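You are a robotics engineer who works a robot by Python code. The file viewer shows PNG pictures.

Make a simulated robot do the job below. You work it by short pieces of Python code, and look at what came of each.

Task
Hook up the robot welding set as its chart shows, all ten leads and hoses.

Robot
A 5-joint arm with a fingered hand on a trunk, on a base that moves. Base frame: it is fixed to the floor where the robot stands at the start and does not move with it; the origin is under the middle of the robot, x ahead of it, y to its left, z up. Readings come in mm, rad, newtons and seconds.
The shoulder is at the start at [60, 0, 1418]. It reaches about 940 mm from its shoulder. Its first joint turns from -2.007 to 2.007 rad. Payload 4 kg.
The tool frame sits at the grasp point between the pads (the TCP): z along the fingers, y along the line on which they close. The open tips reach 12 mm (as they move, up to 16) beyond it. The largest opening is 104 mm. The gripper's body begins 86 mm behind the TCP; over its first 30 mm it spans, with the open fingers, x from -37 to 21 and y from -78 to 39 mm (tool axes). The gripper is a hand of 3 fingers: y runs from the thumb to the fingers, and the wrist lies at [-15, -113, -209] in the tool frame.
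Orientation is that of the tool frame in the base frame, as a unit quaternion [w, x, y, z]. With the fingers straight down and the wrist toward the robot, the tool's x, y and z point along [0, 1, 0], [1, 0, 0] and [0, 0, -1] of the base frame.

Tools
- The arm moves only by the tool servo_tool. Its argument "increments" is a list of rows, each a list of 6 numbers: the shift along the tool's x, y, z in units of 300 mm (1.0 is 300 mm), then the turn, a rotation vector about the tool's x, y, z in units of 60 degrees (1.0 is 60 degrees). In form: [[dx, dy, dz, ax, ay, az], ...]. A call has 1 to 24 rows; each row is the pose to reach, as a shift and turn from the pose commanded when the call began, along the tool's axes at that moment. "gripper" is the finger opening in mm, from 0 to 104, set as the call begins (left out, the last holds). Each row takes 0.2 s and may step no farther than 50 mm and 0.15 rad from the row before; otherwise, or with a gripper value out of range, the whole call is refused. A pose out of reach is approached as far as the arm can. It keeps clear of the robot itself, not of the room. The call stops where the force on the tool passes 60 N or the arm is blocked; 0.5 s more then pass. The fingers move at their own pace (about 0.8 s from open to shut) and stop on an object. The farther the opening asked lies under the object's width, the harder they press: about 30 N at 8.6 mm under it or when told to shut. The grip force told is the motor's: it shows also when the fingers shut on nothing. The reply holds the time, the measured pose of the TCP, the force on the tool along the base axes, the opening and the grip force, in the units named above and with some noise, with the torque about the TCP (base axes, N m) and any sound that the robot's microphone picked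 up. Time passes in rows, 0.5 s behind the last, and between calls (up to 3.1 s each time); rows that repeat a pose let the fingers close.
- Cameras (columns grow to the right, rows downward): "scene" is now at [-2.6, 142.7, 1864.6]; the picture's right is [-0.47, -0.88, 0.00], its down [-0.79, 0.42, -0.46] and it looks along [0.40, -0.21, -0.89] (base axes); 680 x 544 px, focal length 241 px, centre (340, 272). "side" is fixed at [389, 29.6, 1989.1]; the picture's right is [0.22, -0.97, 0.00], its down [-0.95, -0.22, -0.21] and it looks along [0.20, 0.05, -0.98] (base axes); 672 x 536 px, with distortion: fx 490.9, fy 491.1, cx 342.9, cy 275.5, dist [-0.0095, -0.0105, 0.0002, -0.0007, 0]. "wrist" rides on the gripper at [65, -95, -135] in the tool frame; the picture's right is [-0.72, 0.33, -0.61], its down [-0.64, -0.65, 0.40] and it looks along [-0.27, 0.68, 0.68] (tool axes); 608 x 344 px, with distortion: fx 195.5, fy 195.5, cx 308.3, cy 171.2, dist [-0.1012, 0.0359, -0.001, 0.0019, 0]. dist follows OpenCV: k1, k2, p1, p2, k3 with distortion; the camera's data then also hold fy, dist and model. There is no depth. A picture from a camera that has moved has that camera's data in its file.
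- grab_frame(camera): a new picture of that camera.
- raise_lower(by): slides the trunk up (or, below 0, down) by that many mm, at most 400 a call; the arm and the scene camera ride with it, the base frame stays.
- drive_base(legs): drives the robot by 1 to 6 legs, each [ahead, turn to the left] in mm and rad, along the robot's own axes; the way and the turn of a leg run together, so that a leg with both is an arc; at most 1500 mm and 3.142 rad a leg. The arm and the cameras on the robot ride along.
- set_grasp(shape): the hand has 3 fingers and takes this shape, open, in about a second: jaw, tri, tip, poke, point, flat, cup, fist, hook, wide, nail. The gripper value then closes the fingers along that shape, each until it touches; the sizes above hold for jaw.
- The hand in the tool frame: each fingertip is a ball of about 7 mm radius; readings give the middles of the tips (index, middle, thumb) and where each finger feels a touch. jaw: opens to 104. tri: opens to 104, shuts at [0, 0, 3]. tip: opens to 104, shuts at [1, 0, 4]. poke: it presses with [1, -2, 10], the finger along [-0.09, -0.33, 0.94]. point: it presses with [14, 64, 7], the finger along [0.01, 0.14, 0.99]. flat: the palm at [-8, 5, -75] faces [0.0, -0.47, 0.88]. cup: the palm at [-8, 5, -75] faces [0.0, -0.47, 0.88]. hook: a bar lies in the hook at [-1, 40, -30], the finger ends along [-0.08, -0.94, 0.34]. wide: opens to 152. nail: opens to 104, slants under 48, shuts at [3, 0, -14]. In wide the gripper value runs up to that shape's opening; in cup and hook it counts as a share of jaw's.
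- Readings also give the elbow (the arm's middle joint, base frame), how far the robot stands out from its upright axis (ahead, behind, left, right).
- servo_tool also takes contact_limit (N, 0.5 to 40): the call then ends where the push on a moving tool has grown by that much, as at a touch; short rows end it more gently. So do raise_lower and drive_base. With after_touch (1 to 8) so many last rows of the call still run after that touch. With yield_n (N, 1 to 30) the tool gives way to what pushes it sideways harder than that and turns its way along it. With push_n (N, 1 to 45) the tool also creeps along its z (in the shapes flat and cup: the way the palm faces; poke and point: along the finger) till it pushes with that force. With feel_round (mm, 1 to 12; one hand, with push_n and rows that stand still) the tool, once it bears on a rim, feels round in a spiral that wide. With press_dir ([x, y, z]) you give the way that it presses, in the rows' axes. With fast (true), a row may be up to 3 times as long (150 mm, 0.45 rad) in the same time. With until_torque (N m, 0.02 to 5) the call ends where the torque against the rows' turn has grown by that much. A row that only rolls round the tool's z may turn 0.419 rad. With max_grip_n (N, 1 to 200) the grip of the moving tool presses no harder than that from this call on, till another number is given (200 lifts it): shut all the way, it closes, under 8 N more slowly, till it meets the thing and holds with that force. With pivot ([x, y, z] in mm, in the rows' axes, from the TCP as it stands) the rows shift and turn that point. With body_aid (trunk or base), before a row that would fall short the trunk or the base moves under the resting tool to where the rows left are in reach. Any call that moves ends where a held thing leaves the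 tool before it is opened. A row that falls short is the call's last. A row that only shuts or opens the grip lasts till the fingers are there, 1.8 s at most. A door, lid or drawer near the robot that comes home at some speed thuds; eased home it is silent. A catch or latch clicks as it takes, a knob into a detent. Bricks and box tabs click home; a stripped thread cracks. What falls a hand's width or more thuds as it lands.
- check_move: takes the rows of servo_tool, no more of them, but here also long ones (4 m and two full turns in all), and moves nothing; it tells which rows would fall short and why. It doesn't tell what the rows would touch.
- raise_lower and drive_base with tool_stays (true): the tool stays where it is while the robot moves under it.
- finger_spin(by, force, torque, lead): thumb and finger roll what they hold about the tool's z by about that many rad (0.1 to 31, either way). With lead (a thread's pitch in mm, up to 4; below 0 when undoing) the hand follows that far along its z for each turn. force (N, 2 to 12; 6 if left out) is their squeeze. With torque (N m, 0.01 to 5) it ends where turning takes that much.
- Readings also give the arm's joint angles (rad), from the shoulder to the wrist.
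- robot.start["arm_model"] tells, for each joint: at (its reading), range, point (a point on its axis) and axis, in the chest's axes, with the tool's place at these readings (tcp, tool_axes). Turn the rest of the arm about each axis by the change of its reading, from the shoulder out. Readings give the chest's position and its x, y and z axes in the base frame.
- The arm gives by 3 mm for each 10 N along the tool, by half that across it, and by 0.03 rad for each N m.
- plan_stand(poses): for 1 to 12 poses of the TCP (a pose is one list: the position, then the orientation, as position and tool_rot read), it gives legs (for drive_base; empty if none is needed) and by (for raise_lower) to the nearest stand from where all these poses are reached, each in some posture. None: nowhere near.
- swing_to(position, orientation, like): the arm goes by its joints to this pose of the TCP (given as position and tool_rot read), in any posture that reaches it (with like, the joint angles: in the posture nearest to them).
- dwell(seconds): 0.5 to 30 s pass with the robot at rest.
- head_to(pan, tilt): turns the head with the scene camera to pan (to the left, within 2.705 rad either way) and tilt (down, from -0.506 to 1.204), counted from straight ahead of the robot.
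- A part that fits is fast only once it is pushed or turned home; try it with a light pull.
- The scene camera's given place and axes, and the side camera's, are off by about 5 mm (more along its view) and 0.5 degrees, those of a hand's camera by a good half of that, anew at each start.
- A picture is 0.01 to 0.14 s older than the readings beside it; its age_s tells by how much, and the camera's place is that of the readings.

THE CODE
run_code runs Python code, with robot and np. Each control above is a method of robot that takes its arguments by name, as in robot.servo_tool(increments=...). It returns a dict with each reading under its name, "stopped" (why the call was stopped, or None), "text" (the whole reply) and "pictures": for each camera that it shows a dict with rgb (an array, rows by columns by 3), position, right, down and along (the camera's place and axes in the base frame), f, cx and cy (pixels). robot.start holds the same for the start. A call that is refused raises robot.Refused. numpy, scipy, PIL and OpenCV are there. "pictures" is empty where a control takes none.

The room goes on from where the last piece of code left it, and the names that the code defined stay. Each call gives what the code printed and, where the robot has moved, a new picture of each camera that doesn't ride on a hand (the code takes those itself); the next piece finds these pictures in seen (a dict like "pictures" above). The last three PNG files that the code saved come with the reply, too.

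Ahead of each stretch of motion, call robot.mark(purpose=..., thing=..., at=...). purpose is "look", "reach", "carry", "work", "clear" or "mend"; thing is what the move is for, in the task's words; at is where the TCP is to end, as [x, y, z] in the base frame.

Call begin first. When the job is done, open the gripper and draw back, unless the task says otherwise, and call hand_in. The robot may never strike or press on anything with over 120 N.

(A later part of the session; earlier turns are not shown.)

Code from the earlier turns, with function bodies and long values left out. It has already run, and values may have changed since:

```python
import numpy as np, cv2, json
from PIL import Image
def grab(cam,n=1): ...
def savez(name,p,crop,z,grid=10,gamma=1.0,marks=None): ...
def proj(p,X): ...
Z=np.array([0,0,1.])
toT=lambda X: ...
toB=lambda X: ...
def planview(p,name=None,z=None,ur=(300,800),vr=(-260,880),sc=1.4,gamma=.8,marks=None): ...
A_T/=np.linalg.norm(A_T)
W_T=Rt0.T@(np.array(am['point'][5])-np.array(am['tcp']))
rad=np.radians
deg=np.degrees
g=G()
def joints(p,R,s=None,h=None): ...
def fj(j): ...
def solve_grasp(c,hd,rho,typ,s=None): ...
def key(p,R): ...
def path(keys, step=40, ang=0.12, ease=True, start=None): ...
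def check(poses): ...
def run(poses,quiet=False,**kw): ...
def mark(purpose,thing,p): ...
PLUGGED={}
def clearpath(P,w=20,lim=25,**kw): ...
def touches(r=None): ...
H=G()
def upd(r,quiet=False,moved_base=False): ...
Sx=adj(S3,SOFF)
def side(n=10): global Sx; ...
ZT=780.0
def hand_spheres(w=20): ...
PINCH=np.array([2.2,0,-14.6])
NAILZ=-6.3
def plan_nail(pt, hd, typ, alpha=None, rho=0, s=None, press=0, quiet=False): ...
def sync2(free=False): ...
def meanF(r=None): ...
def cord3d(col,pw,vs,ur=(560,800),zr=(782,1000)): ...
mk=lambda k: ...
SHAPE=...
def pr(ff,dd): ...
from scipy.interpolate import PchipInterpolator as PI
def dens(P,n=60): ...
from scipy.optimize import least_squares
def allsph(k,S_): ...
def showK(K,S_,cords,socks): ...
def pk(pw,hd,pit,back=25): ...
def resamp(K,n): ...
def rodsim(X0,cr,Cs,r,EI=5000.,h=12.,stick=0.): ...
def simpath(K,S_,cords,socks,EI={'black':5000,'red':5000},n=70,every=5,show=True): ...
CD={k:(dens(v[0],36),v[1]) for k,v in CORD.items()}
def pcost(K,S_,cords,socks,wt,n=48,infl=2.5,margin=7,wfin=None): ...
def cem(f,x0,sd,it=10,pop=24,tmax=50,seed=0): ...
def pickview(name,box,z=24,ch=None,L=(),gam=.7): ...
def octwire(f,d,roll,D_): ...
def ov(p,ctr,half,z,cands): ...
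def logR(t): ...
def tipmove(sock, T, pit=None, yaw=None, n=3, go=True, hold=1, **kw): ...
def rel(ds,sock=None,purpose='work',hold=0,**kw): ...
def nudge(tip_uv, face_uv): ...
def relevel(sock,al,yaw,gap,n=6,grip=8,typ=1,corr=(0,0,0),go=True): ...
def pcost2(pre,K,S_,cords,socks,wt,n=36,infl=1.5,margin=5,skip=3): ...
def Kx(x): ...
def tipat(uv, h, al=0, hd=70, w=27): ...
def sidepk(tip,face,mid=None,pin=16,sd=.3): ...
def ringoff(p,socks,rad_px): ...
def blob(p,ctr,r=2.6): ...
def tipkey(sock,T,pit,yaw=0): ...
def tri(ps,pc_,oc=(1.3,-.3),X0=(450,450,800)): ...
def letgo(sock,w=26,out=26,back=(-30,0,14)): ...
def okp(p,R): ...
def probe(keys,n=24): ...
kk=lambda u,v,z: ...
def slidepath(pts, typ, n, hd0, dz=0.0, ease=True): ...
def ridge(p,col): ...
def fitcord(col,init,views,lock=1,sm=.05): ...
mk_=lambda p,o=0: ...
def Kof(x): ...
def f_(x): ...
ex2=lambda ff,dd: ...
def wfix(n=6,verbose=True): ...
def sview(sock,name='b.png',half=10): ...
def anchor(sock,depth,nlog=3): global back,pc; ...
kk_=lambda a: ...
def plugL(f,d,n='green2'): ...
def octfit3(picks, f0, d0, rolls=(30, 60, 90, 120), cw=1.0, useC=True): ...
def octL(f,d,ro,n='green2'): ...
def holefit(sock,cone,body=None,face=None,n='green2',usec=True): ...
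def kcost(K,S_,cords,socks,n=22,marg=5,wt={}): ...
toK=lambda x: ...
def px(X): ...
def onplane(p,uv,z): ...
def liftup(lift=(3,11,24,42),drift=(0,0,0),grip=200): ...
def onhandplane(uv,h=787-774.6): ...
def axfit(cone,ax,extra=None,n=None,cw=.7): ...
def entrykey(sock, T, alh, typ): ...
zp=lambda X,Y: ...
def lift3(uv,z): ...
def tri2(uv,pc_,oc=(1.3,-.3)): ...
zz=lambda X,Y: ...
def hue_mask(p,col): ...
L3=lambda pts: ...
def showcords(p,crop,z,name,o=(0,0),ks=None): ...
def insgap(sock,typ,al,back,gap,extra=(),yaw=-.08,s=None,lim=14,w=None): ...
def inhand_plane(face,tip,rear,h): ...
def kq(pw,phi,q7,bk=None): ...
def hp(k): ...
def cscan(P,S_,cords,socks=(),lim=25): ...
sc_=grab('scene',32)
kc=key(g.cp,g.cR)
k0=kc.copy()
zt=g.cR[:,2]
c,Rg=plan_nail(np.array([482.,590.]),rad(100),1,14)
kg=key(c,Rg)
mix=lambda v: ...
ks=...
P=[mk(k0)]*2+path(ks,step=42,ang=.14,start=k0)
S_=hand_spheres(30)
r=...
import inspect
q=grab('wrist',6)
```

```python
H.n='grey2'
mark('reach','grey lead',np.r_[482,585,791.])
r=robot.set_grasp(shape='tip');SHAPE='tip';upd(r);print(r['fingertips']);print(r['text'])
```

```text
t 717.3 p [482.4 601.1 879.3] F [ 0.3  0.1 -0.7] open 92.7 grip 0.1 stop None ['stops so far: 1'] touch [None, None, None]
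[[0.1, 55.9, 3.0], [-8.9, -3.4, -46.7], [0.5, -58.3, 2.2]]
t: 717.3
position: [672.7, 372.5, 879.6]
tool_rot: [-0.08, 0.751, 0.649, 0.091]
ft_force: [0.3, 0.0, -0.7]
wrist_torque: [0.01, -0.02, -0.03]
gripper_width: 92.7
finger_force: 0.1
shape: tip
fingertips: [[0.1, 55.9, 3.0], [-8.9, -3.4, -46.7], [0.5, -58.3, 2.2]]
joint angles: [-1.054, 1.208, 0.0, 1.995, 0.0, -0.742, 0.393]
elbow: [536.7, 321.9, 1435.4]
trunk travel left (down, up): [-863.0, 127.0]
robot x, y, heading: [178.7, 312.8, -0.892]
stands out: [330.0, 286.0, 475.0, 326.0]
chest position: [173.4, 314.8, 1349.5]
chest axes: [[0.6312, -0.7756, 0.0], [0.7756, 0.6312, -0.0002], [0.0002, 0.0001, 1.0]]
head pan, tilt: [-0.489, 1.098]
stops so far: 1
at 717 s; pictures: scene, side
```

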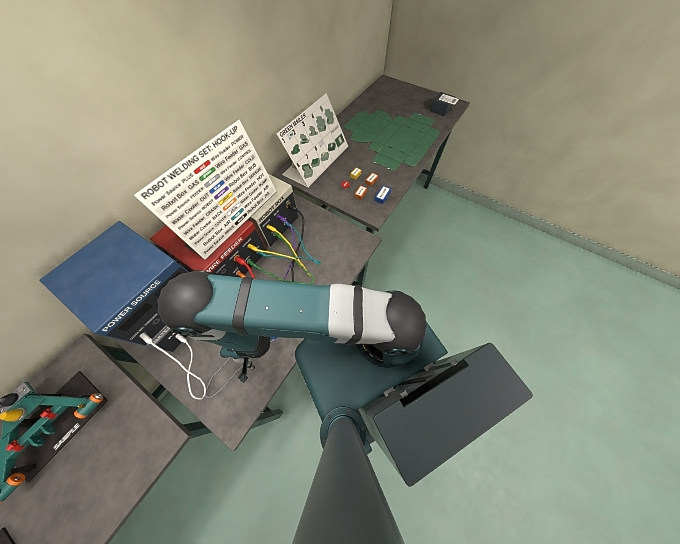

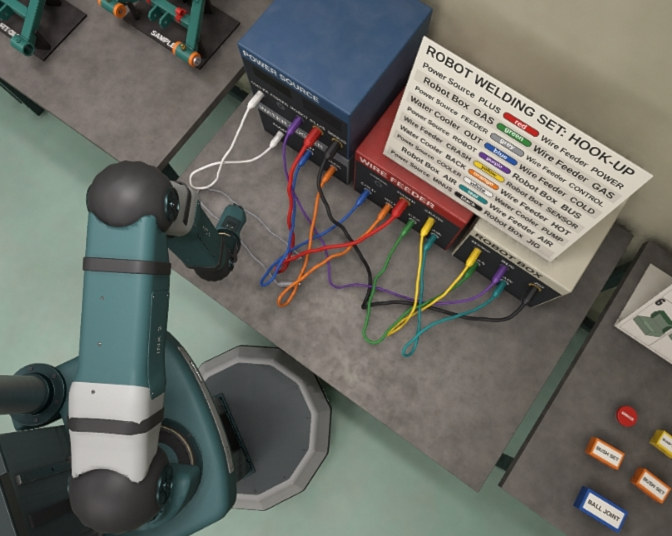

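```python
sync2(True)
def tract(pts,tail,hd,Lp=26,n=200):
    A=np.array(pts,float)[:,:2];t=np.r_[0,np.cumsum(np.linalg.norm(np.diff(A,axis=0),axis=1))];X=PI(t,A)(np.linspace(0,t[-1],n))
    tail=np.array(tail,float);L=np.linalg.norm(X[0]-tail);c=tail+Lp*np.array([np.cos(rad(hd)),np.sin(rad(hd))]);o=[]
    for x in X:
        d=x-tail;l=np.linalg.norm(d)
        if l>L:tail=x-d/l*L
        e=c-tail;c=tail+e/np.linalg.norm(e)*Lp;o.append(np.r_[tail,deg(np.arctan2(e[1],e[0]))])
    o=np.array(o);pp=tail+18*(c-tail)/Lp
    al=deg(solve_grasp(np.r_[pp,ZT],rad(o[-1,2]),0,-1)[0])
    print('tail',o[[n//4,n//2,3*n//4,-1]].round().tolist(),'pinch',pp.round(),'natural alpha %.0f'%al)
tract([(468,530),(430,542),(390,556),(342,592)],(450,450),-55)
tract([(468,530),(430,548),(390,570),(345,610)],(450,450),-55)
tract([(470,545),(430,565),(385,585),(342,615)],(450,450),-55)
tract([(557,605),(510,660),(440,675),(350,665)],(541,443),145)
tract([(557,605),(515,675),(440,700),(350,690)],(541,443),145)
tract([(553,580),(515,645),(440,670),(360,660)],(541,443),145)
print(CD.keys())
for n in('blue','orange','redP','redW','white'):print(n,CD[n][0][::max(1,len(CD[n][0])//14)].round().astype(int).tolist())
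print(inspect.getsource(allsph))
import re
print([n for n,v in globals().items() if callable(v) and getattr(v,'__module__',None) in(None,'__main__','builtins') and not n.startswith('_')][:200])
```

```text
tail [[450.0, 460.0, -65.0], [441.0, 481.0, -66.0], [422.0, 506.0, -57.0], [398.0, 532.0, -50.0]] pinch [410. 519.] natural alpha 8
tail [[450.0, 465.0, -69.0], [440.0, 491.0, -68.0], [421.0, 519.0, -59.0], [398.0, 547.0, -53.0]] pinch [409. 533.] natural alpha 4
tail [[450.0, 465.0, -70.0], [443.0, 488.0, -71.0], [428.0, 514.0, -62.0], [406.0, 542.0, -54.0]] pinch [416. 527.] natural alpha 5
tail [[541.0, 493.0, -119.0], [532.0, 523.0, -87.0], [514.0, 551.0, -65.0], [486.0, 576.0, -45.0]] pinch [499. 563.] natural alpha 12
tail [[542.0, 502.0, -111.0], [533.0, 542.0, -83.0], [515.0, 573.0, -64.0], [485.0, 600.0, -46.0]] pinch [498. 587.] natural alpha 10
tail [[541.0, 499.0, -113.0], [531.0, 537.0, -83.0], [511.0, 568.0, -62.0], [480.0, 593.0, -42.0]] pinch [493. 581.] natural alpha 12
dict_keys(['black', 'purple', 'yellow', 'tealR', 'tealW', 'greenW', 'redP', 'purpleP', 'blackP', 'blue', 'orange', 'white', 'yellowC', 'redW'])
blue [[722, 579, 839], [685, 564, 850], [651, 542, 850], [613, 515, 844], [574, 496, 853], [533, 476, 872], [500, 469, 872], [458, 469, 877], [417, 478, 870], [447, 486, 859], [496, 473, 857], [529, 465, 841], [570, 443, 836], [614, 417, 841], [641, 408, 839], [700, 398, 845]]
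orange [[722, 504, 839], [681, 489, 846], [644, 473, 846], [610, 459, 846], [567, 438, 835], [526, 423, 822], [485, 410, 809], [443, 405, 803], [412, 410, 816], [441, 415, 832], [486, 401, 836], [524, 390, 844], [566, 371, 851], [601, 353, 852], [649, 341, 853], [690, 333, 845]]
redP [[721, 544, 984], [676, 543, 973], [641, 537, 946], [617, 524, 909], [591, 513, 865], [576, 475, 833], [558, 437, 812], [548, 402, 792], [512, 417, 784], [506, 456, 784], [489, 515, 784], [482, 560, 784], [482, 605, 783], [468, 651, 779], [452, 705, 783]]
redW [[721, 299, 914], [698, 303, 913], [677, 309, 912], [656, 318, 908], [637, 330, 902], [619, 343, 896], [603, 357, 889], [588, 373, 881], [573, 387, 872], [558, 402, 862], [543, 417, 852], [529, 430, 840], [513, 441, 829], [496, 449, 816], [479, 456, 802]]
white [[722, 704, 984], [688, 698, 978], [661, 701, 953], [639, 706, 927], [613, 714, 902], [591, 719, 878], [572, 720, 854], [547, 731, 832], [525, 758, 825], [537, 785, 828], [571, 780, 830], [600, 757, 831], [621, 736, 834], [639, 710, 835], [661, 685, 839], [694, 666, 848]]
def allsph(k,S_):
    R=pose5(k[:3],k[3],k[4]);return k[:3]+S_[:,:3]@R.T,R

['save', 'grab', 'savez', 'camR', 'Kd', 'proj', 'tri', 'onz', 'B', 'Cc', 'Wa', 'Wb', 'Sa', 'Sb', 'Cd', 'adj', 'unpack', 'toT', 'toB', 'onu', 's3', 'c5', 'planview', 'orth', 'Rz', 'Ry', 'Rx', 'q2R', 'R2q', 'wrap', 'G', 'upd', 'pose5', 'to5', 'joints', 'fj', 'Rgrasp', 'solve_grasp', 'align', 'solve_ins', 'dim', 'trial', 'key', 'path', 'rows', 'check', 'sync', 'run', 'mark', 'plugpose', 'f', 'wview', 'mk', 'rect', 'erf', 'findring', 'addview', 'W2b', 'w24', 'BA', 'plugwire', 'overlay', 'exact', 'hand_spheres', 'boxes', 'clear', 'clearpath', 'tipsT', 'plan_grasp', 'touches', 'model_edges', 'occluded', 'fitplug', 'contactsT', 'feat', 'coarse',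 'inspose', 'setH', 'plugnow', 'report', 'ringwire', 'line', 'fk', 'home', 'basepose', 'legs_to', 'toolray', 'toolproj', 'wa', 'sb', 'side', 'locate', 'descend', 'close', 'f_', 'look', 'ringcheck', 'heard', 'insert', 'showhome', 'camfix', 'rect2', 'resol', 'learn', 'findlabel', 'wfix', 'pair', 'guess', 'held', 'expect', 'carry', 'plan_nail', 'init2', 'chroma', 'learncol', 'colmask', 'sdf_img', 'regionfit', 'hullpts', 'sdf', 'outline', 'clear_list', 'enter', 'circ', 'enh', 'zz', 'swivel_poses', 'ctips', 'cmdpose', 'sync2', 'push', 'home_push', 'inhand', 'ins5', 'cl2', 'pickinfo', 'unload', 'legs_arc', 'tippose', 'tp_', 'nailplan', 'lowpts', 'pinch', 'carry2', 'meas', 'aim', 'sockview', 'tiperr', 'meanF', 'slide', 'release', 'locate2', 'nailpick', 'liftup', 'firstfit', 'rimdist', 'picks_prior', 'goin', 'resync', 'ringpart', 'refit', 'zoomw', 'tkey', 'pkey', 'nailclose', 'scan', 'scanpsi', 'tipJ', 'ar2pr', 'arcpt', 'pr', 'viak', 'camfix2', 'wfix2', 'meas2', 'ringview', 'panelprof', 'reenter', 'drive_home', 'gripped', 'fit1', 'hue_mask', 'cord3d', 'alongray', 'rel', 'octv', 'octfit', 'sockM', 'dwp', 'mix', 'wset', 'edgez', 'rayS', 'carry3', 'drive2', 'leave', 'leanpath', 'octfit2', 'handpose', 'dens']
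at 717 s; pictures: scene, side
```

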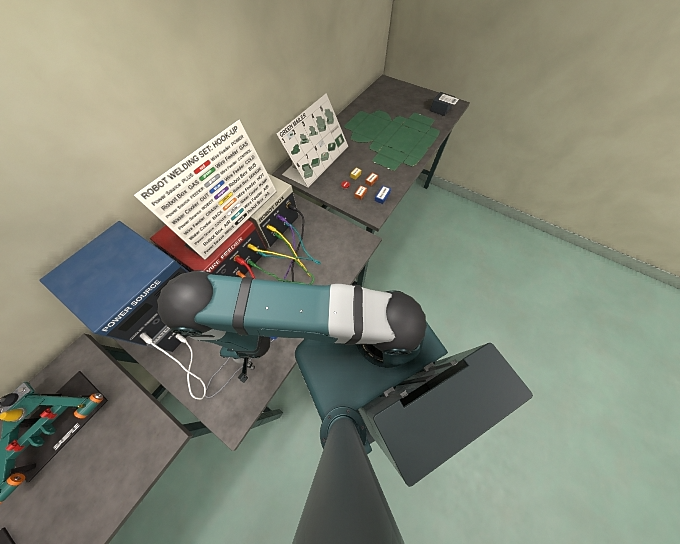

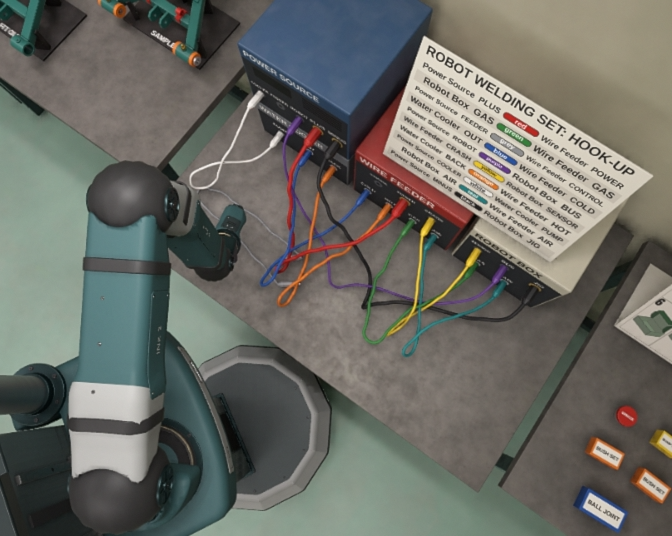

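```python
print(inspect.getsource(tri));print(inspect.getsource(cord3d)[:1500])
q=grab('wrist',6);side(8)
try:
    print('red apex',toT(tri([q,Sx],[(354,315),(281,271.5)])))
except Exception as e:print(e)
def ov(name,p,names,z=2,crop=None):
    im=cv2.resize(p['rgb'],None,fx=z,fy=z,interpolation=cv2.INTER_CUBIC).copy()
    for n in names:
        X=CD[n][0] if isinstance(n,str) else np.array(n,float)
        uv=proj(p,toB(X))
        for a in uv[::2]:
            if np.all(np.abs(a)<2000):cv2.circle(im,(int((a[0]+.5)*z),int((a[1]+.5)*z)),1,(255,255,0),-1)
    if crop:im=im[crop[1]*z:crop[3]*z,crop[0]*z:crop[2]*z]
    Image.fromarray(im).save(name)
ov('a.png',q,['blue','orange','redW','white','redP'])
ov('b.png',Sx,['blue','orange','redW','white','redP'],z=5,crop=(170,80,420,320))
```

```text
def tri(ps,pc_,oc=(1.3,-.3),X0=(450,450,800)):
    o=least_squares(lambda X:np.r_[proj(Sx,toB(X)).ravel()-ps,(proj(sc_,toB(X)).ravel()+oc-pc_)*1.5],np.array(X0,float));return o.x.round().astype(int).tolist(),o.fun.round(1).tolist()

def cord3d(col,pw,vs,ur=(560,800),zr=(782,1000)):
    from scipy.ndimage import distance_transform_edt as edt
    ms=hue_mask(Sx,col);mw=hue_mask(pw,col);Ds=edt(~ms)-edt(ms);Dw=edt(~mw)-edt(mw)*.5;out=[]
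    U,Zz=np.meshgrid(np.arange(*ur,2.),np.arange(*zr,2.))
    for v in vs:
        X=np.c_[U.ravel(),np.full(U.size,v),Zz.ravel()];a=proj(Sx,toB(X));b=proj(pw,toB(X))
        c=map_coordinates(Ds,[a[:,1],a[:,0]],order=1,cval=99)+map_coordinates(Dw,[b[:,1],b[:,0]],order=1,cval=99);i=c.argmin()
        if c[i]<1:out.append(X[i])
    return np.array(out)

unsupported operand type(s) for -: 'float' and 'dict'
at 717 s; pictures: a.png, b.png
```

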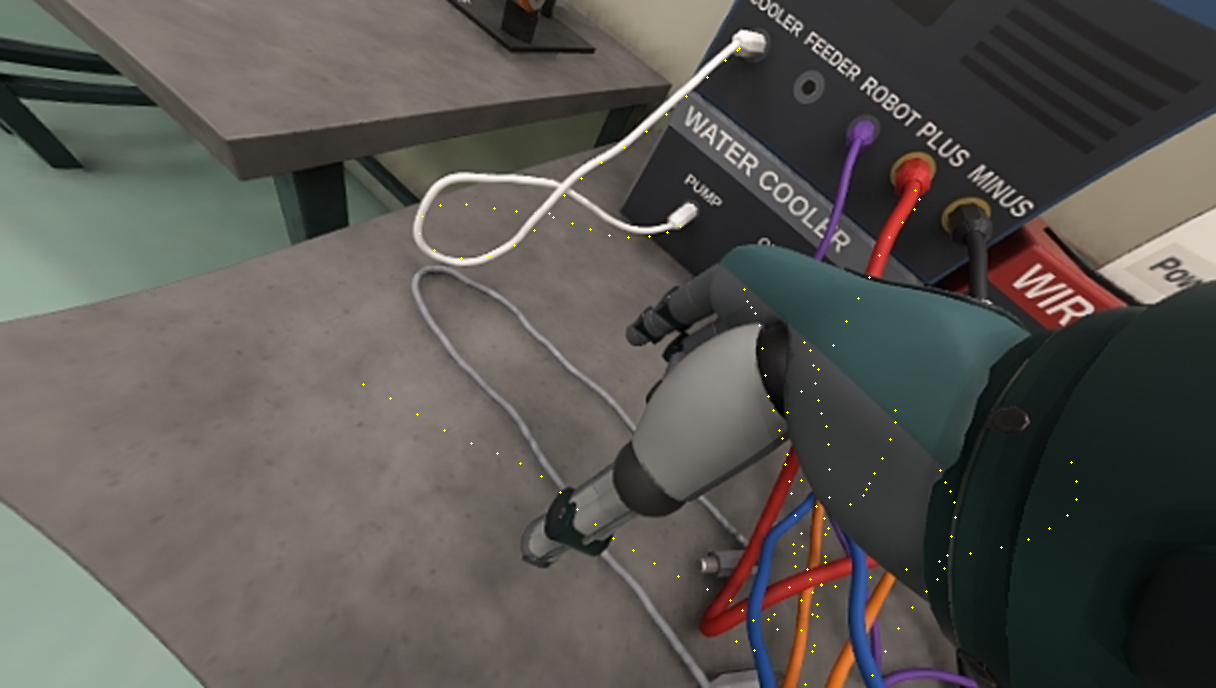

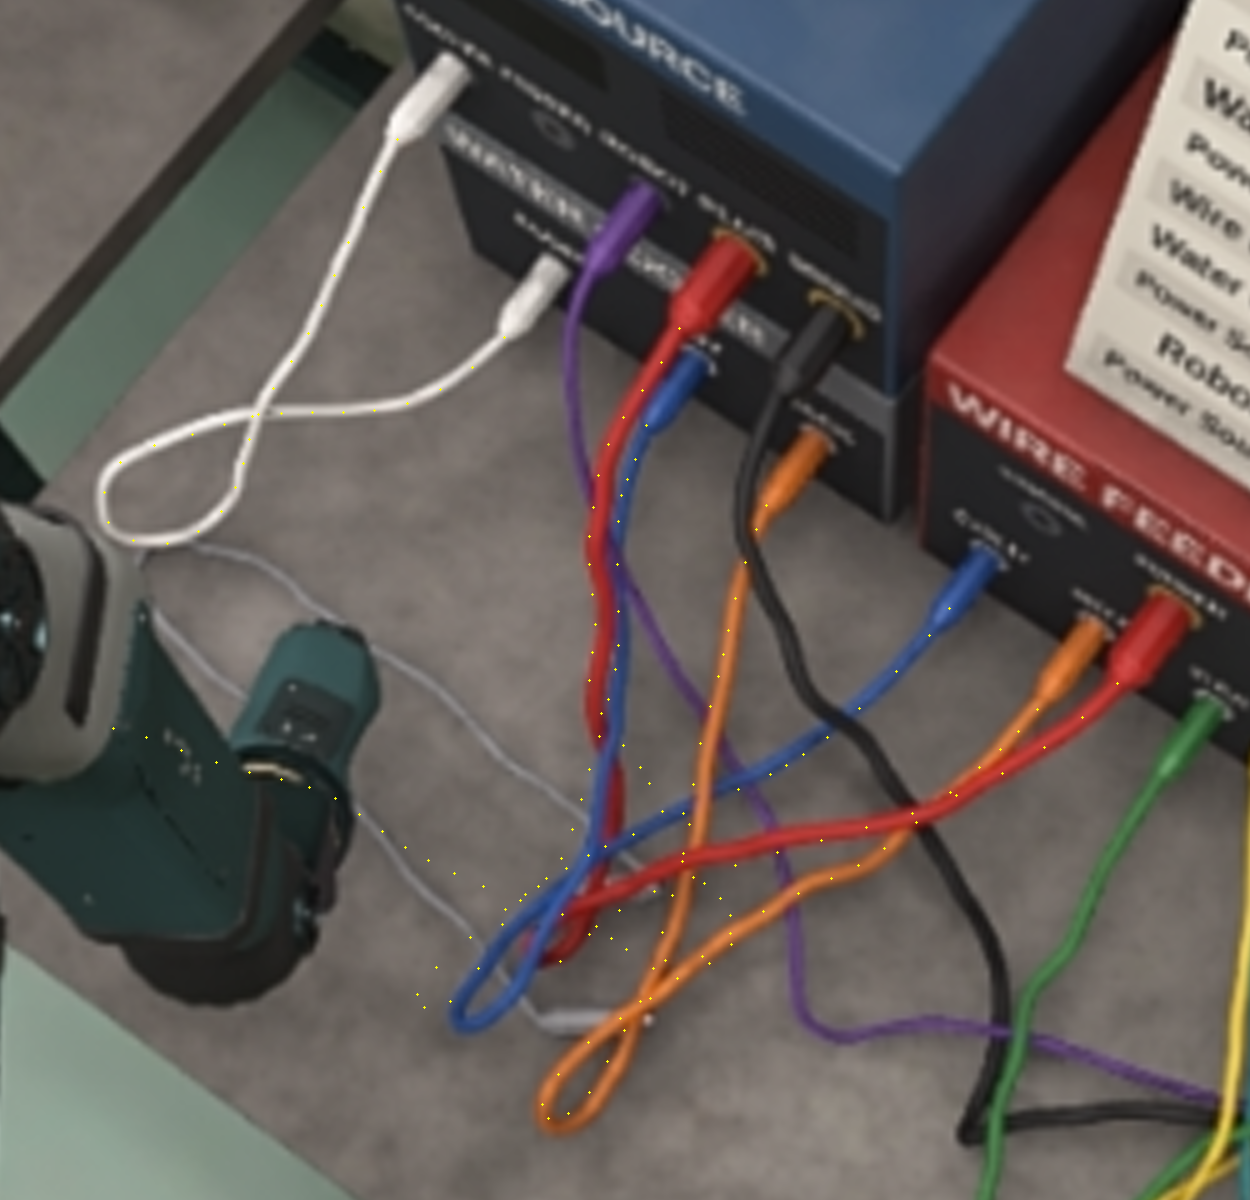

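```python
def tri2(a,b,X0=(500,480,820)):
    o=least_squares(lambda X:np.r_[proj(Sx,toB(X)).ravel()-a,(proj(q,toB(X)).ravel()-b)*.7],np.array(X0,float));return o.x.round(),o.fun.round(1)
print('red apex',tri2((279,271),(354,315)))
def tri_line(a,poly,X0=(560,500,840)):
    poly=np.array(poly,float)/2;t=np.linspace(0,1,len(poly));f_=lambda s:np.array([np.interp(s,t,poly[:,0]),np.interp(s,t,poly[:,1])])
    o=least_squares(lambda x:np.r_[proj(Sx,toB(x[:3])).ravel()-a,(proj(q,toB(x[:3])).ravel()-f_(x[3]))*.7],np.r_[X0,.5],bounds=([0,0,700,0],[900,900,1100,1]));return o.x[:3].round(),o.fun.round(1)
redw=[(915,180),(895,220),(876,275),(835,365),(793,455),(755,550),(725,600),(710,625)]
RP=[]
for a in[(660,360),(615,440),(598,530),(603,620),(596,700),(612,790),(605,870),(580,940)]:
    x,e=tri_line(np.array(a)/5+[170,80]-.4,redw);print(x,e);RP.append(x)
_hs_prev=hand_spheres
def hs_tip(w=20):
    S=[];h=w/2+8
    def cap(a,b,r0,r1,n):
        for t in np.linspace(0,1,n):S.append(np.r_[np.array(a)*(1-t)+np.array(b)*t,r0*(1-t)+r1*t])
    cap((0,h,3.5),(2,h+12,-14),7.3,8.5,3);cap((4,h*.8+18,-25),(5,h*.5+28,-42),8.5,9,2);cap((6,36,-55),(8,29,-74),10,13,3)
    cap((-8.5,-4.7,-47),(-8.5,1,-34),7.5,8.5,2);cap((-9,12,-31),(-11,25,-32),8.5,9,2);cap((-12,27,-45),(-13,29,-74),9,13,3)
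    cap((.5,-h,3),(2,-h-16,-14),8,10.5,3);cap((2,-h*.8-24,-30),(3,-h*.5-36,-55),10,14,3);cap((4,-46,-68),(4,-44,-84),18,19,2)
    cap((-4,12,-88),(-6,-42,-108),25,28,4);cap(W_T+A_T*115,W_T,34,43,5)
    S.append(np.r_[71,-103,-144,19]);cap((60,-105,-150),(10,-95,-170),8,8,4)
    return np.array(S)
```

```text
red apex (array([478., 466., 788.]), array([ 0. , -0.1, -0. ,  0.1]))
[707. 544. 976.] [ 0.  0. -0. -0.]
[668. 542. 964.] [ 0.  0. -0. -0.]
[635. 531. 939.] [ 0.  0. -0.  0.]
[611. 514. 902.] [ 0.  0.  0. -0.]
[583. 502. 873.] [0. 0. 0. 0.]
[559. 480. 832.] [-0. -0.  0. -0.]
[529. 465. 804.] [ 0.  0. -0.  0.]
[496. 459. 781.] [ 0. -0. -0.  0.]
at 717 s; pictures: none, as the robot has not moved
```

```python
CD['redP']=(dens([(721,544,984),(707,544,978),(668,542,964),(635,531,935),(611,516,902),(583,500,866),(559,481,832),(529,465,804),(498,459,785),(478,466,788),(485,458,803)]),4.8)
CD['blue']=(dens([[722,579,839],[685,564,850],[651,542,850],[613,515,844],[574,493,853],[533,468,868],[500,458,868],[458,455,872],[422,462,865],[447,472,857],[496,466,855],[529,458,841],[570,441,836],[614,417,841],[641,408,839],[700,398,845],[722,396,845]],90),CD['blue'][1])
def tkeyc(pt,al,h=0.,typ=1):
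    psi=np.arctan2(pt[1]-g.s[1],pt[0]-g.s[0]);hd=psi+typ*rad(90-al)
    c,R=plan_nail(pt,hd,typ,al,0,quiet=True)
    c=np.r_[pt[:2],0]-R@[.5,0,4];c[2]=ZT+7+h-(R@[.5,0,3.7])[2]
    return key(c,R)
cords={n:CD[n] for n in('blue','orange','redP','redW','white','purpleP','blackP')}
k1=tkeyc((468,533),8)
Pa=path([k1+[3,22,45,0,0],k1+[0,3,16,0,0],k1+[0,0,3,0,0]],step=26)
print(k1.round(2),len(Pa),check(Pa).split('\n')[0],cscan(Pa,hs_tip(24),cords,lim=40),cscan(Pa[:2],hs_tip(92),cords,lim=40))
D1=[tkeyc((455,536),8,4),tkeyc((430,544),8,8),tkeyc((390,560),6,8),tkeyc((344,598),4,6)]
Pd=path(D1,start=k1,step=22)
print(len(Pd),cscan(Pd,hs_tip(2),cords,lim=40),probe([k1]+D1));print([fj(joints(*mk(k))) for k in (k1,D1[-1])])
k2=tkeyc((556,598),14);D2=[tkeyc((545,620),14,5),tkeyc((510,660),12,10),tkeyc((440,680),8,12),tkeyc((355,672),4,6)]
print(cscan([mk(k2+[0,0,h,0,0]) for h in(0,20,40,70)],hs_tip(24),cords,lim=40),cscan(path(D2,start=k2),hs_tip(2),cords,lim=40),probe([k1,k2]+D2))
tract([(468,533),(455,536),(430,544),(390,560),(344,598)],(450,450),-55)
tract([(556,598),(545,620),(510,660),(440,680),(355,672)],(541,443),145)
```

```text
[468.28 531.99 790.59   0.91   0.23] 7 every row is in reach {'blue': (13, 6, 27), 'table': (2, 6, 15)} {}
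9 {'blue': (14, 0, 27), 'table': (2, 0, 15)} ok
['D468 r306 radial26 j1 54 j2 1.46 j4 1.89 j6 -0.86 roll13 pitch52', 'D427 r252 radial44 j1 73 j2 1.46 j4 2.04 j6 -1.01 roll7 pitch53']
{'table': (0, 0, 15), 'redP': (39, 1, 23)} {'table': (3, 0, 15)} ok
tail [[449.0, 459.0, -64.0], [441.0, 481.0, -66.0], [423.0, 507.0, -58.0], [400.0, 534.0, -52.0]] pinch [411. 520.] natural alpha 6
tail [[541.0, 494.0, -118.0], [532.0, 531.0, -85.0], [514.0, 561.0, -64.0], [485.0, 586.0, -45.0]] pinch [498. 573.] natural alpha 11
at 717 s; pictures: scene, side
```

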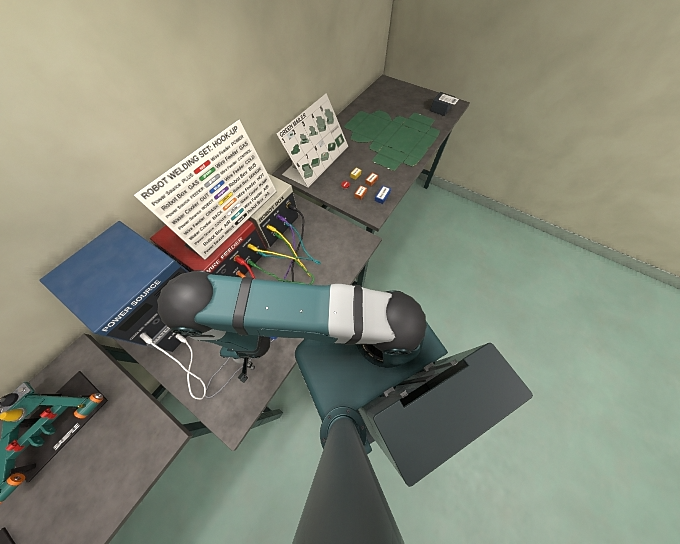

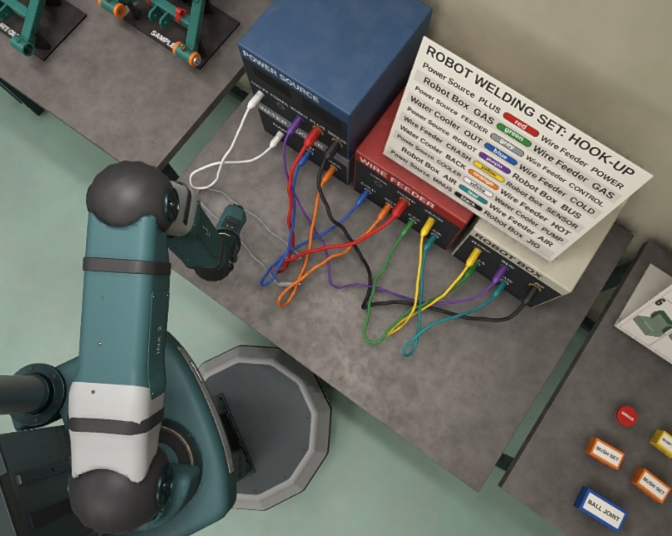

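```python
def cordpinch(P,k,w=26,grip=14):
    mark('reach','grey lead',k[:3])
    r=run(P,gripper=w,quiet=True);print('  low F',g.F.round(1),g.p.round(1),r['fingertips'],touches())
    if g.F[2]>6:print('HIGH');return None
    pd=[float(x) for x in g.cR.T@-Z]
    r=run([(g.cp,g.cR)]*2,push_n=2,press_dir=pd,quiet=True);print('  pressed F',meanF().round(1),'z %.1f'%g.p[2],touches())
    r=run([(g.cp,g.cR)]*4,gripper=0,max_grip_n=grip,push_n=2,press_dir=pd);sync2();print(r['fingertips'])
    return r
Pa=path([k1+[3,22,45,0,0],k1+[0,3,16,0,0],k1+[0,0,.8,0,0]],step=26)
r=cordpinch(Pa,k1)
q=grab('wrist',6);savez('a.png',q,(220,110,420,260),6,gamma=.8)
```

```text
t 719.2 p [469.  533.1 791.9] F [0.9 0.8 0.2] open 23.3 grip 0.1 stop None ['stops so far: 1'] touch [None, None, None]
  low F [0.9 0.8 0.2] [469.  533.1 791.9] [[1.1, 14.3, 2.4], [-9.8, -3.9, -47.7], [-0.2, -15.1, 1.7]] [None, None, None]
t 720.0 p [469.1 532.2 792.5] F [1.6 0.9 1.1] open 27.8 grip 0.0 stop None ['mean force: [-0.09, -0.1, 1.36]', 'stops so far: 1'] touch [None, None, [-6.1, -22.8, 11.5]]
  pressed F [-0.  -0.1  1.4] z 792.5 [None, None, array([ -6.1, -22.8,  11.5])]
t 722.5 p [468.9 531.2 793.6] F [ 0.1 -1.8  3.8] open 0.1 grip 14.1 stop None ['mean force: [-0.22, 0.69, 3.89]', 'stops so far: 1'] touch [None, None, None]
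[[2.3, -0.3, 3.1], [-8.5, -3.2, -52.2], [-0.6, -5.8, 3.4]]
at 723 s; pictures: scene, side, a.png
```

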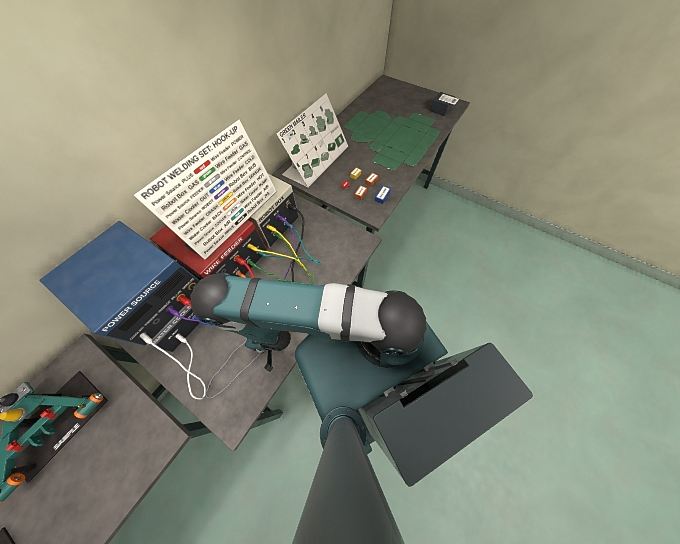

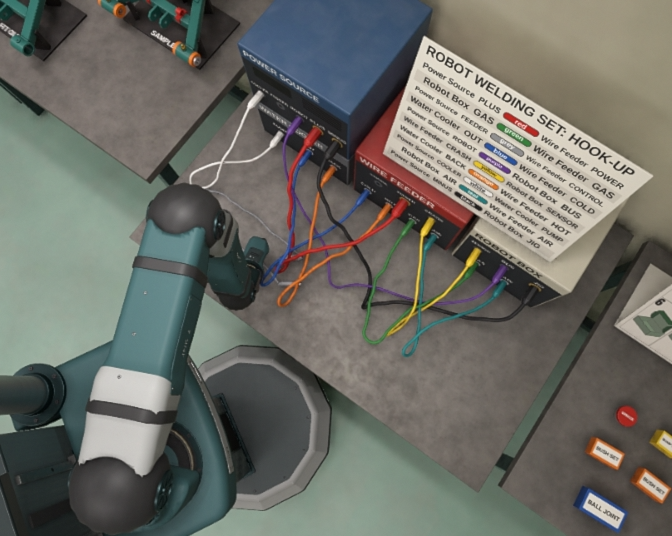

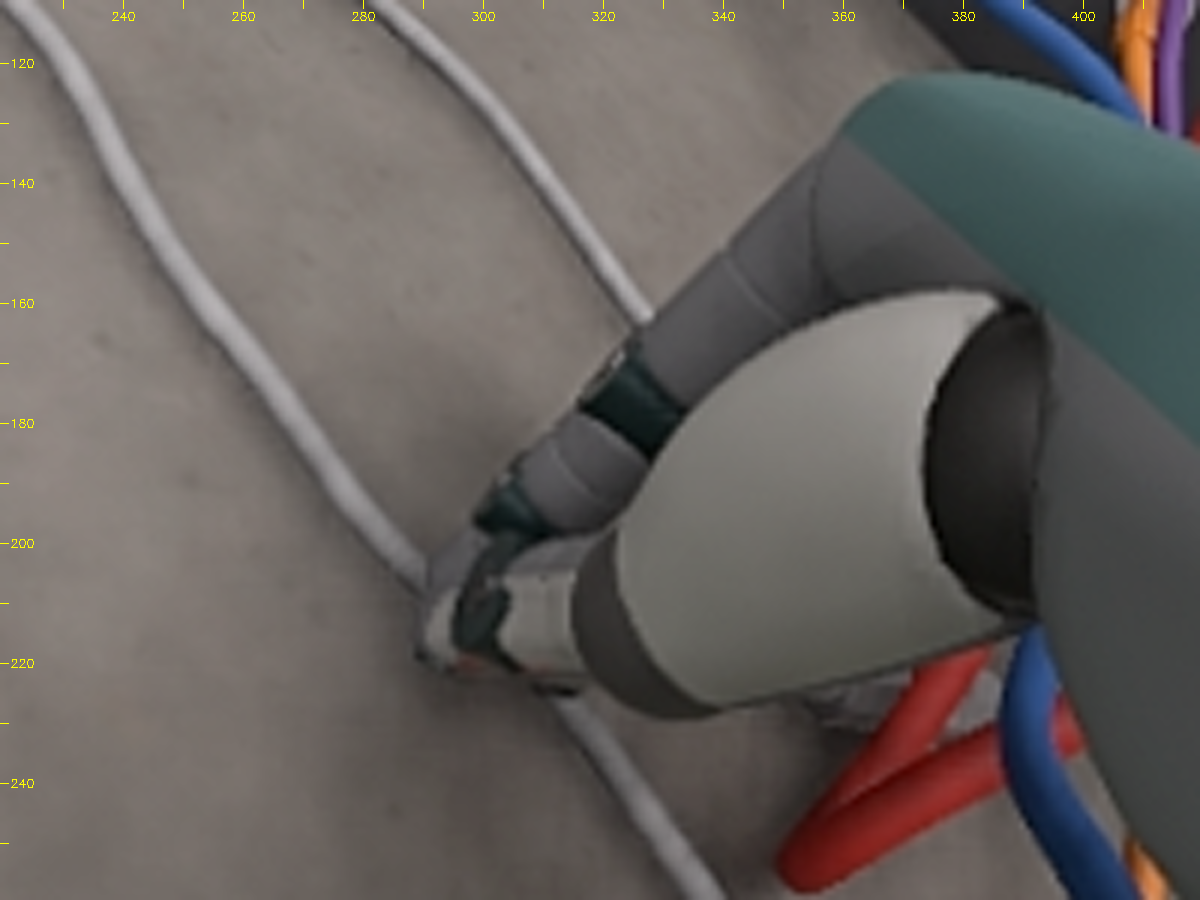

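```python
dz0=g.p[2]-k1[2]-1.
D1=[tkeyc((455,536),8,dz0+2),tkeyc((430,544),8,dz0+4),tkeyc((390,560),6,dz0+4),tkeyc((344,598),4,dz0+3)]
mark('carry','grey lead',D1[-1][:3])
Pd=path(D1,step=20);print(len(Pd))
r=run(Pd[:2],gripper=0,max_grip_n=14);print(r['fingertips'],touches())
q=grab('wrist',6);savez('a.png',q,(220,110,420,260),6,gamma=.8)
```

```text
10
t 723.4 p [444.5 537.5 795.9] F [ 0.1 -0.5  0.3] open 0.1 grip 14.2 stop None ['stops so far: 1'] touch [None, None, None]
   off [ 0.8 -0.9  0.1] [-0.21 -0.04 -0.06]
[[1.9, -2.1, 2.0], [-8.8, -2.1, -58.3], [-5.4, -1.4, 2.3]] [None, None, None]
at 723 s; pictures: scene, side, a.png
```

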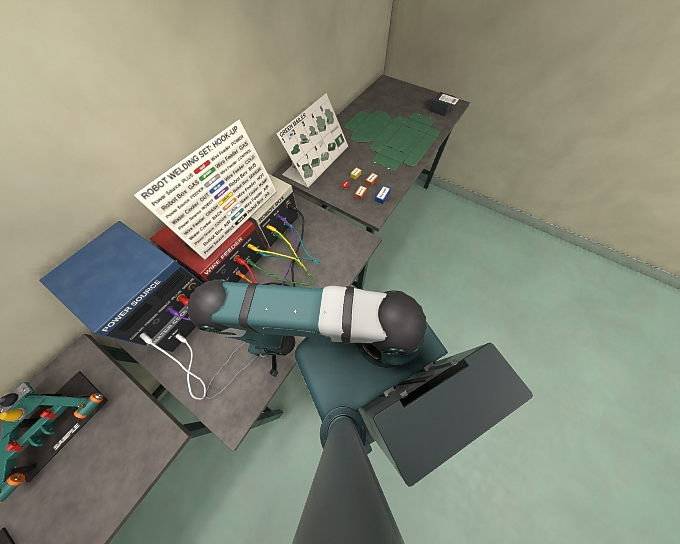

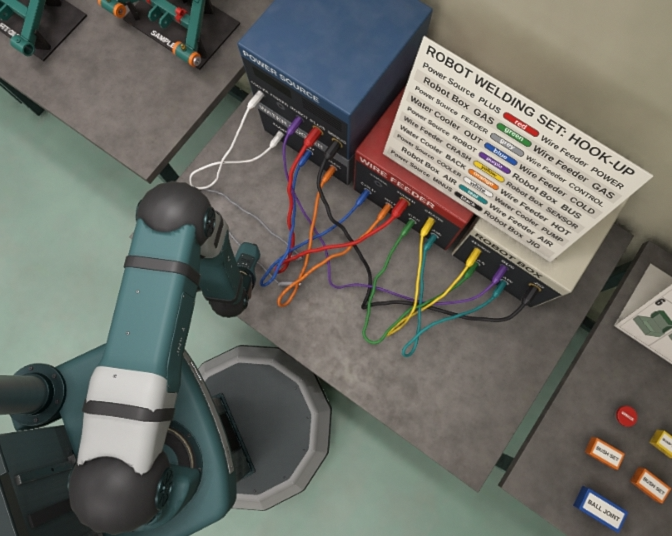

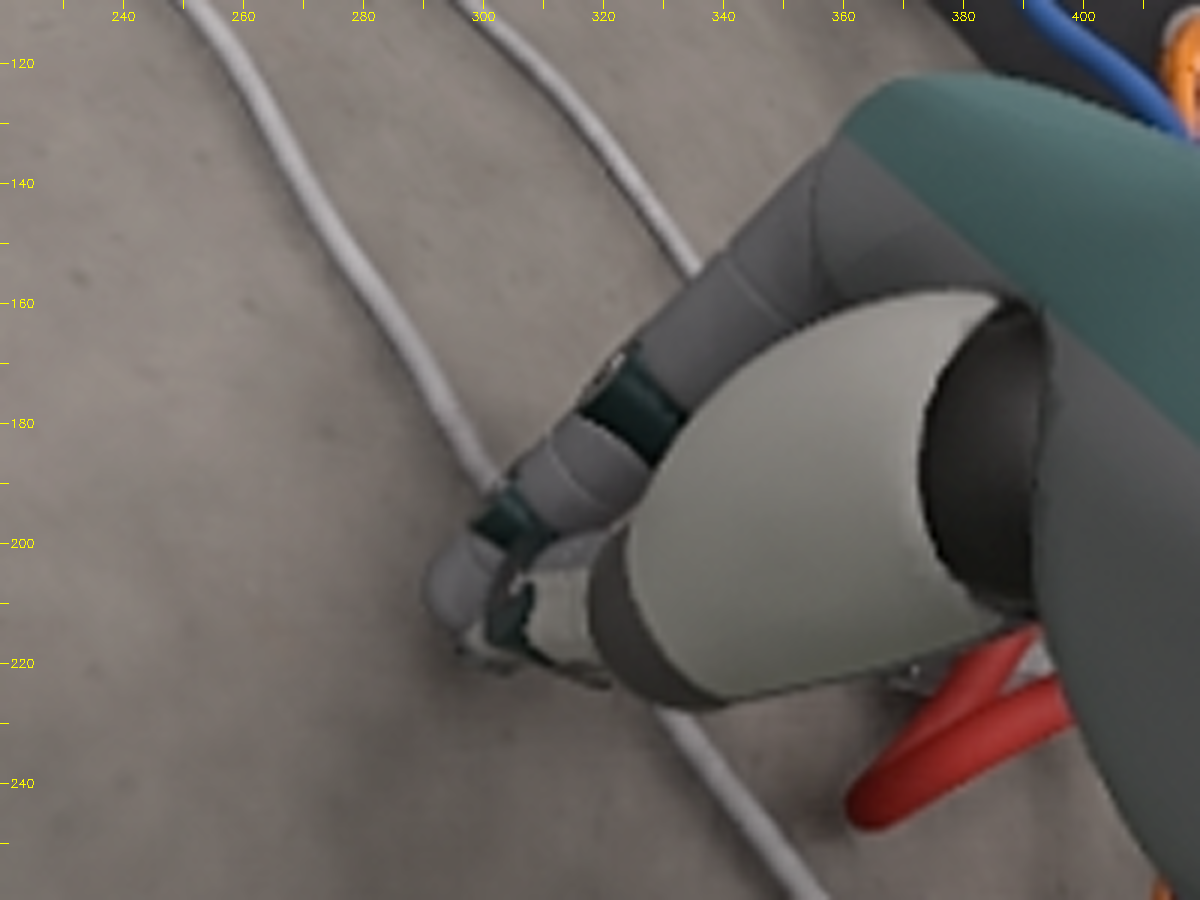

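```python
sync2(True)
kk=tkeyc((467,535),3,24)
mark('mend','grey lead',kk[:3])
r=run(path([tkeyc((450,537),6,15),kk],step=14),quiet=True)
r=robot.set_grasp(shape='nail');SHAPE='nail';upd(r);sync2(True)
q=grab('wrist',6);side(8)
savez('a.png',q,(200,90,420,300),5,gamma=.8)
print(r['fingertips'])
```

```text
t 726.9 p [467.4 534.2 815.3] F [ 0.2 -0.   0. ] open 0.1 grip 14.0 stop None ['stops so far: 1'] touch [None, None, None]
t 727.8 p [467.3 534.1 815.2] F [ 0.  -0.3  0.4] open 95.1 grip 0.1 stop None ['stops so far: 1'] touch [None, None, None]
[[0.0, 53.0, 4.2], [-9.8, -2.6, -47.9], [0.1, -56.4, 2.0]]
at 728 s; pictures: scene, side, a.png
```

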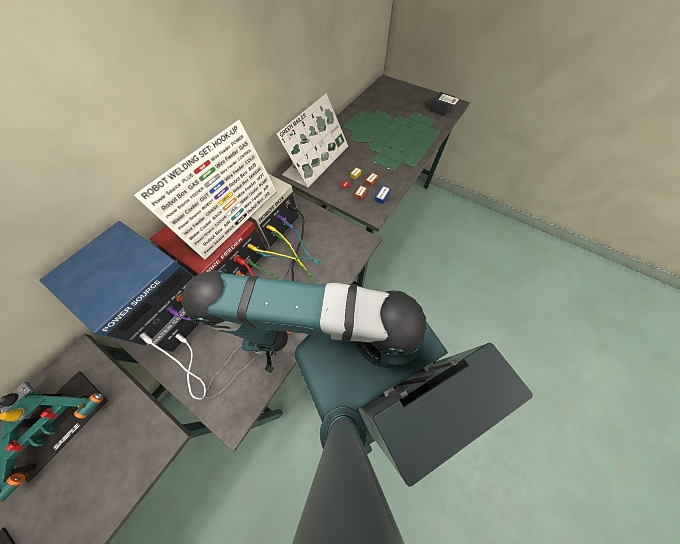

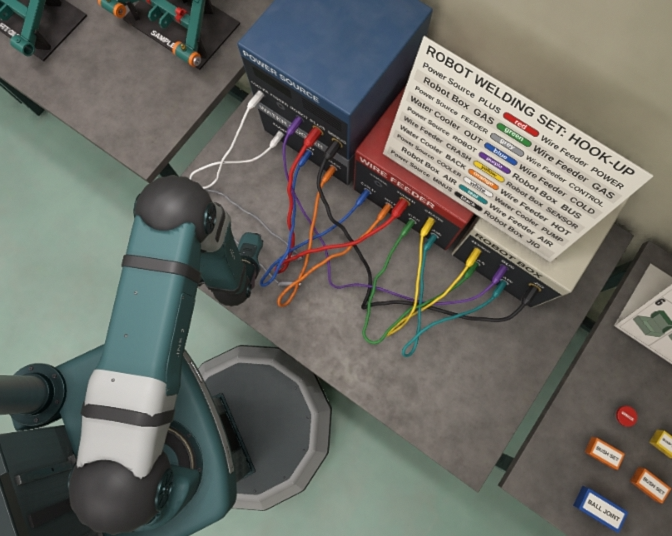

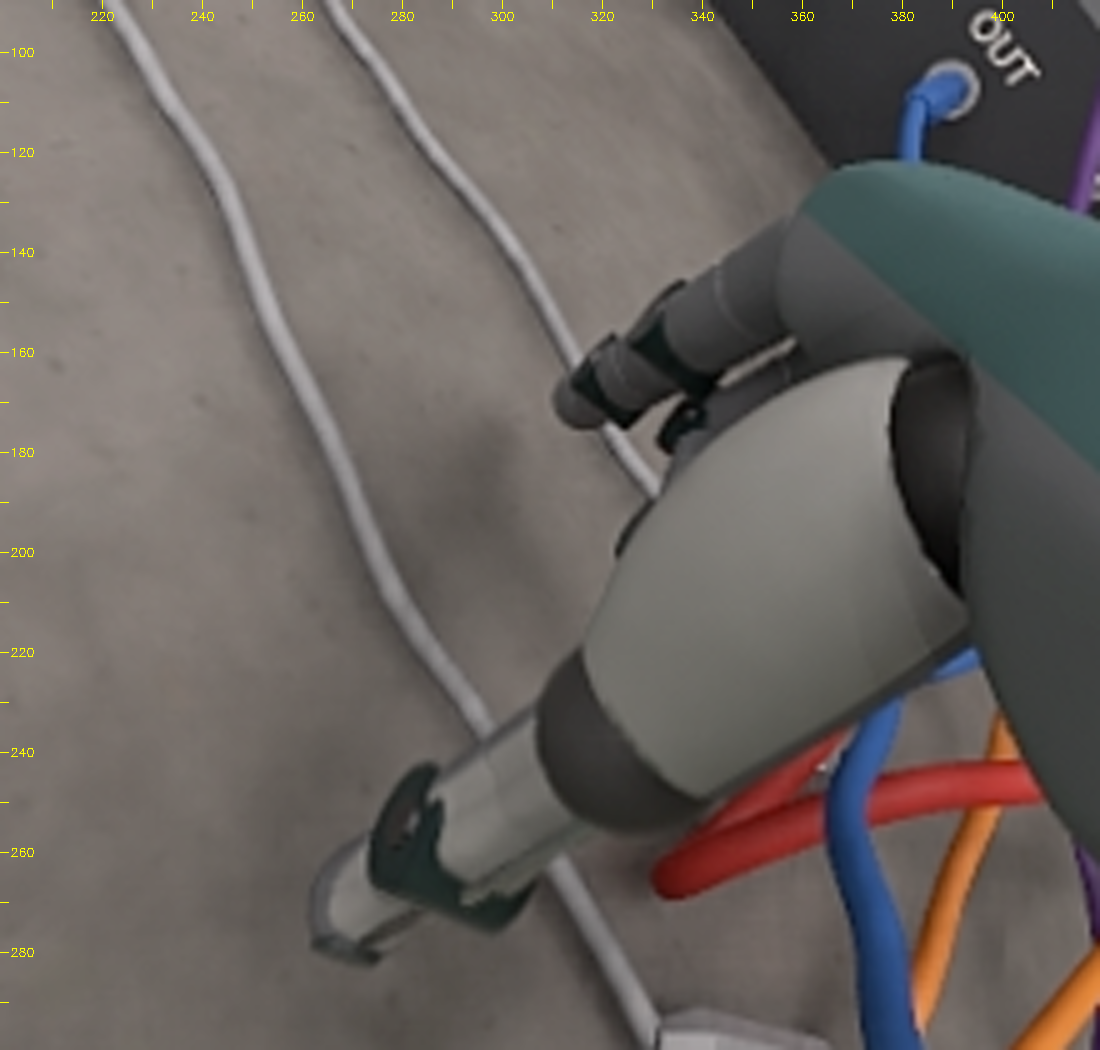

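```python
CP=np.array([onplane(q,np.array(a),ZT+2.6) for a in[(252,150),(265,178),(276,206),(286,222),(296,235),(312,265),(330,296)]]);print(CP.round(1))
def nkey(pt,al,h=0.,typ=1):
    psi=np.arctan2(pt[1]-g.s[1],pt[0]-g.s[0]);c,R=plan_nail(pt,psi+typ*rad(90-al),typ,al,0,quiet=True);return key(c+Z*h,R)
for v,al in[(535,3),(540,3),(545,4),(545,8)]:
    u=np.interp(v,CP[::-1,1],CP[::-1,0]);k=nkey((u,v),al);print(v,al,k.round(1),cscan([mk(k)],hand_spheres(16),cords,lim=40))
```

```text
[[482.1 615.5 782.6]
 [475.8 581.5 782.6]
 [467.7 550.8 782.6]
 [466.7 531.8 782.6]
 [467.6 515.2 782.6]
 [462.8 482.2 782.6]
 [458.9 447.3 782.6]]
535 3 [467.4 533.7 773.8   0.9   0.1] {'blue': (4, 0, 28), 'table': (0, 0, 15)}
540 3 [467.7 538.7 773.8   0.9   0.1] {'blue': (7, 0, 28), 'table': (0, 0, 15)}
545 4 [467.8 543.9 773.8   0.9   0.1] {'blue': (10, 0, 28), 'table': (0, 0, 15)}
545 8 [467.4 544.9 774.    0.9   0.2] {'blue': (6, 0, 28), 'table': (0, 0, 15)}
at 728 s; pictures: none, as the robot has not moved
```

```python
def cordnail(via,k,w=16,wc=.6,zs=(19,10,4,.6)):
    mark('reach','grey lead',k[:3])
    P=list(via)+[mk(k+[0,0,h,0,0]) for h in zs]
    r=run(P,gripper=w,max_grip_n=6,quiet=True);print('  low F',g.F.round(1),g.p.round(1),r['fingertips'],touches())
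    if g.F[2]>7:print('HIGH');return None
    pd=[float(x) for x in g.cR.T@-Z]
    r=run([(g.cp,g.cR)]*2,push_n=3,press_dir=pd,quiet=True);print('  pressed F',meanF().round(1),'z %.1f'%g.p[2],touches())
    r=run([(g.cp,g.cR)]*3,gripper=wc,max_grip_n=6,push_n=3,press_dir=pd);sync2();print(r['fingertips'])
    return r
k1=nkey((467.3,545),3);kc=key(g.cp,g.cR)
via=[mk(kc*(1-t)+(k1+[0,0,h,0,0])*t) for t,h in[(.25,38),(.6,34),(.9,27)]]
r=cordnail(via,k1)
q=grab('wrist',6);savez('a.png',q,(260,150,360,250),10,gamma=.8)
```

```text
t 729.9 p [468.2 544.5 774.4] F [ 0.1 -0.3  0.2] open 18.7 grip 4.0 stop None ['stops so far: 1'] touch [None, None, None]
  low F [ 0.1 -0.3  0.2] [468.2 544.5 774.4] [[2.8, 14.3, -13.7], [-9.8, -2.6, -47.9], [1.1, -17.6, -15.1]] [None, None, None]
t 730.5 p [467.3 544.4 772.1] F [ 0.7 -0.3  2.7] open 15.5 grip 0.1 stop None ['mean force: [-0.63, -0.57, 0.98]', 'stops so far: 1'] touch [[3.4, 13.8, -6.7], None, [-1.1, -10.8, -6.9]]
  pressed F [-0.4 -0.8  1. ] z 772.1 [array([ 3.4, 13.8, -6.7]), None, array([ -1.1, -10.8,  -6.9])]
t 731.6 p [467.8 544.6 772.3] F [0.4 1.2 2. ] open 1.9 grip 3.0 stop None ['mean force: [0.87, -0.11, 3.14]', 'stops so far: 1'] touch [[5.4, 6.0, -5.1], None, [-0.5, -8.7, -7.9]]
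[[4.4, 3.6, -12.5], [-9.1, -4.0, -47.2], [3.2, -14.0, -14.8]]
at 732 s; pictures: scene, side, a.png
```

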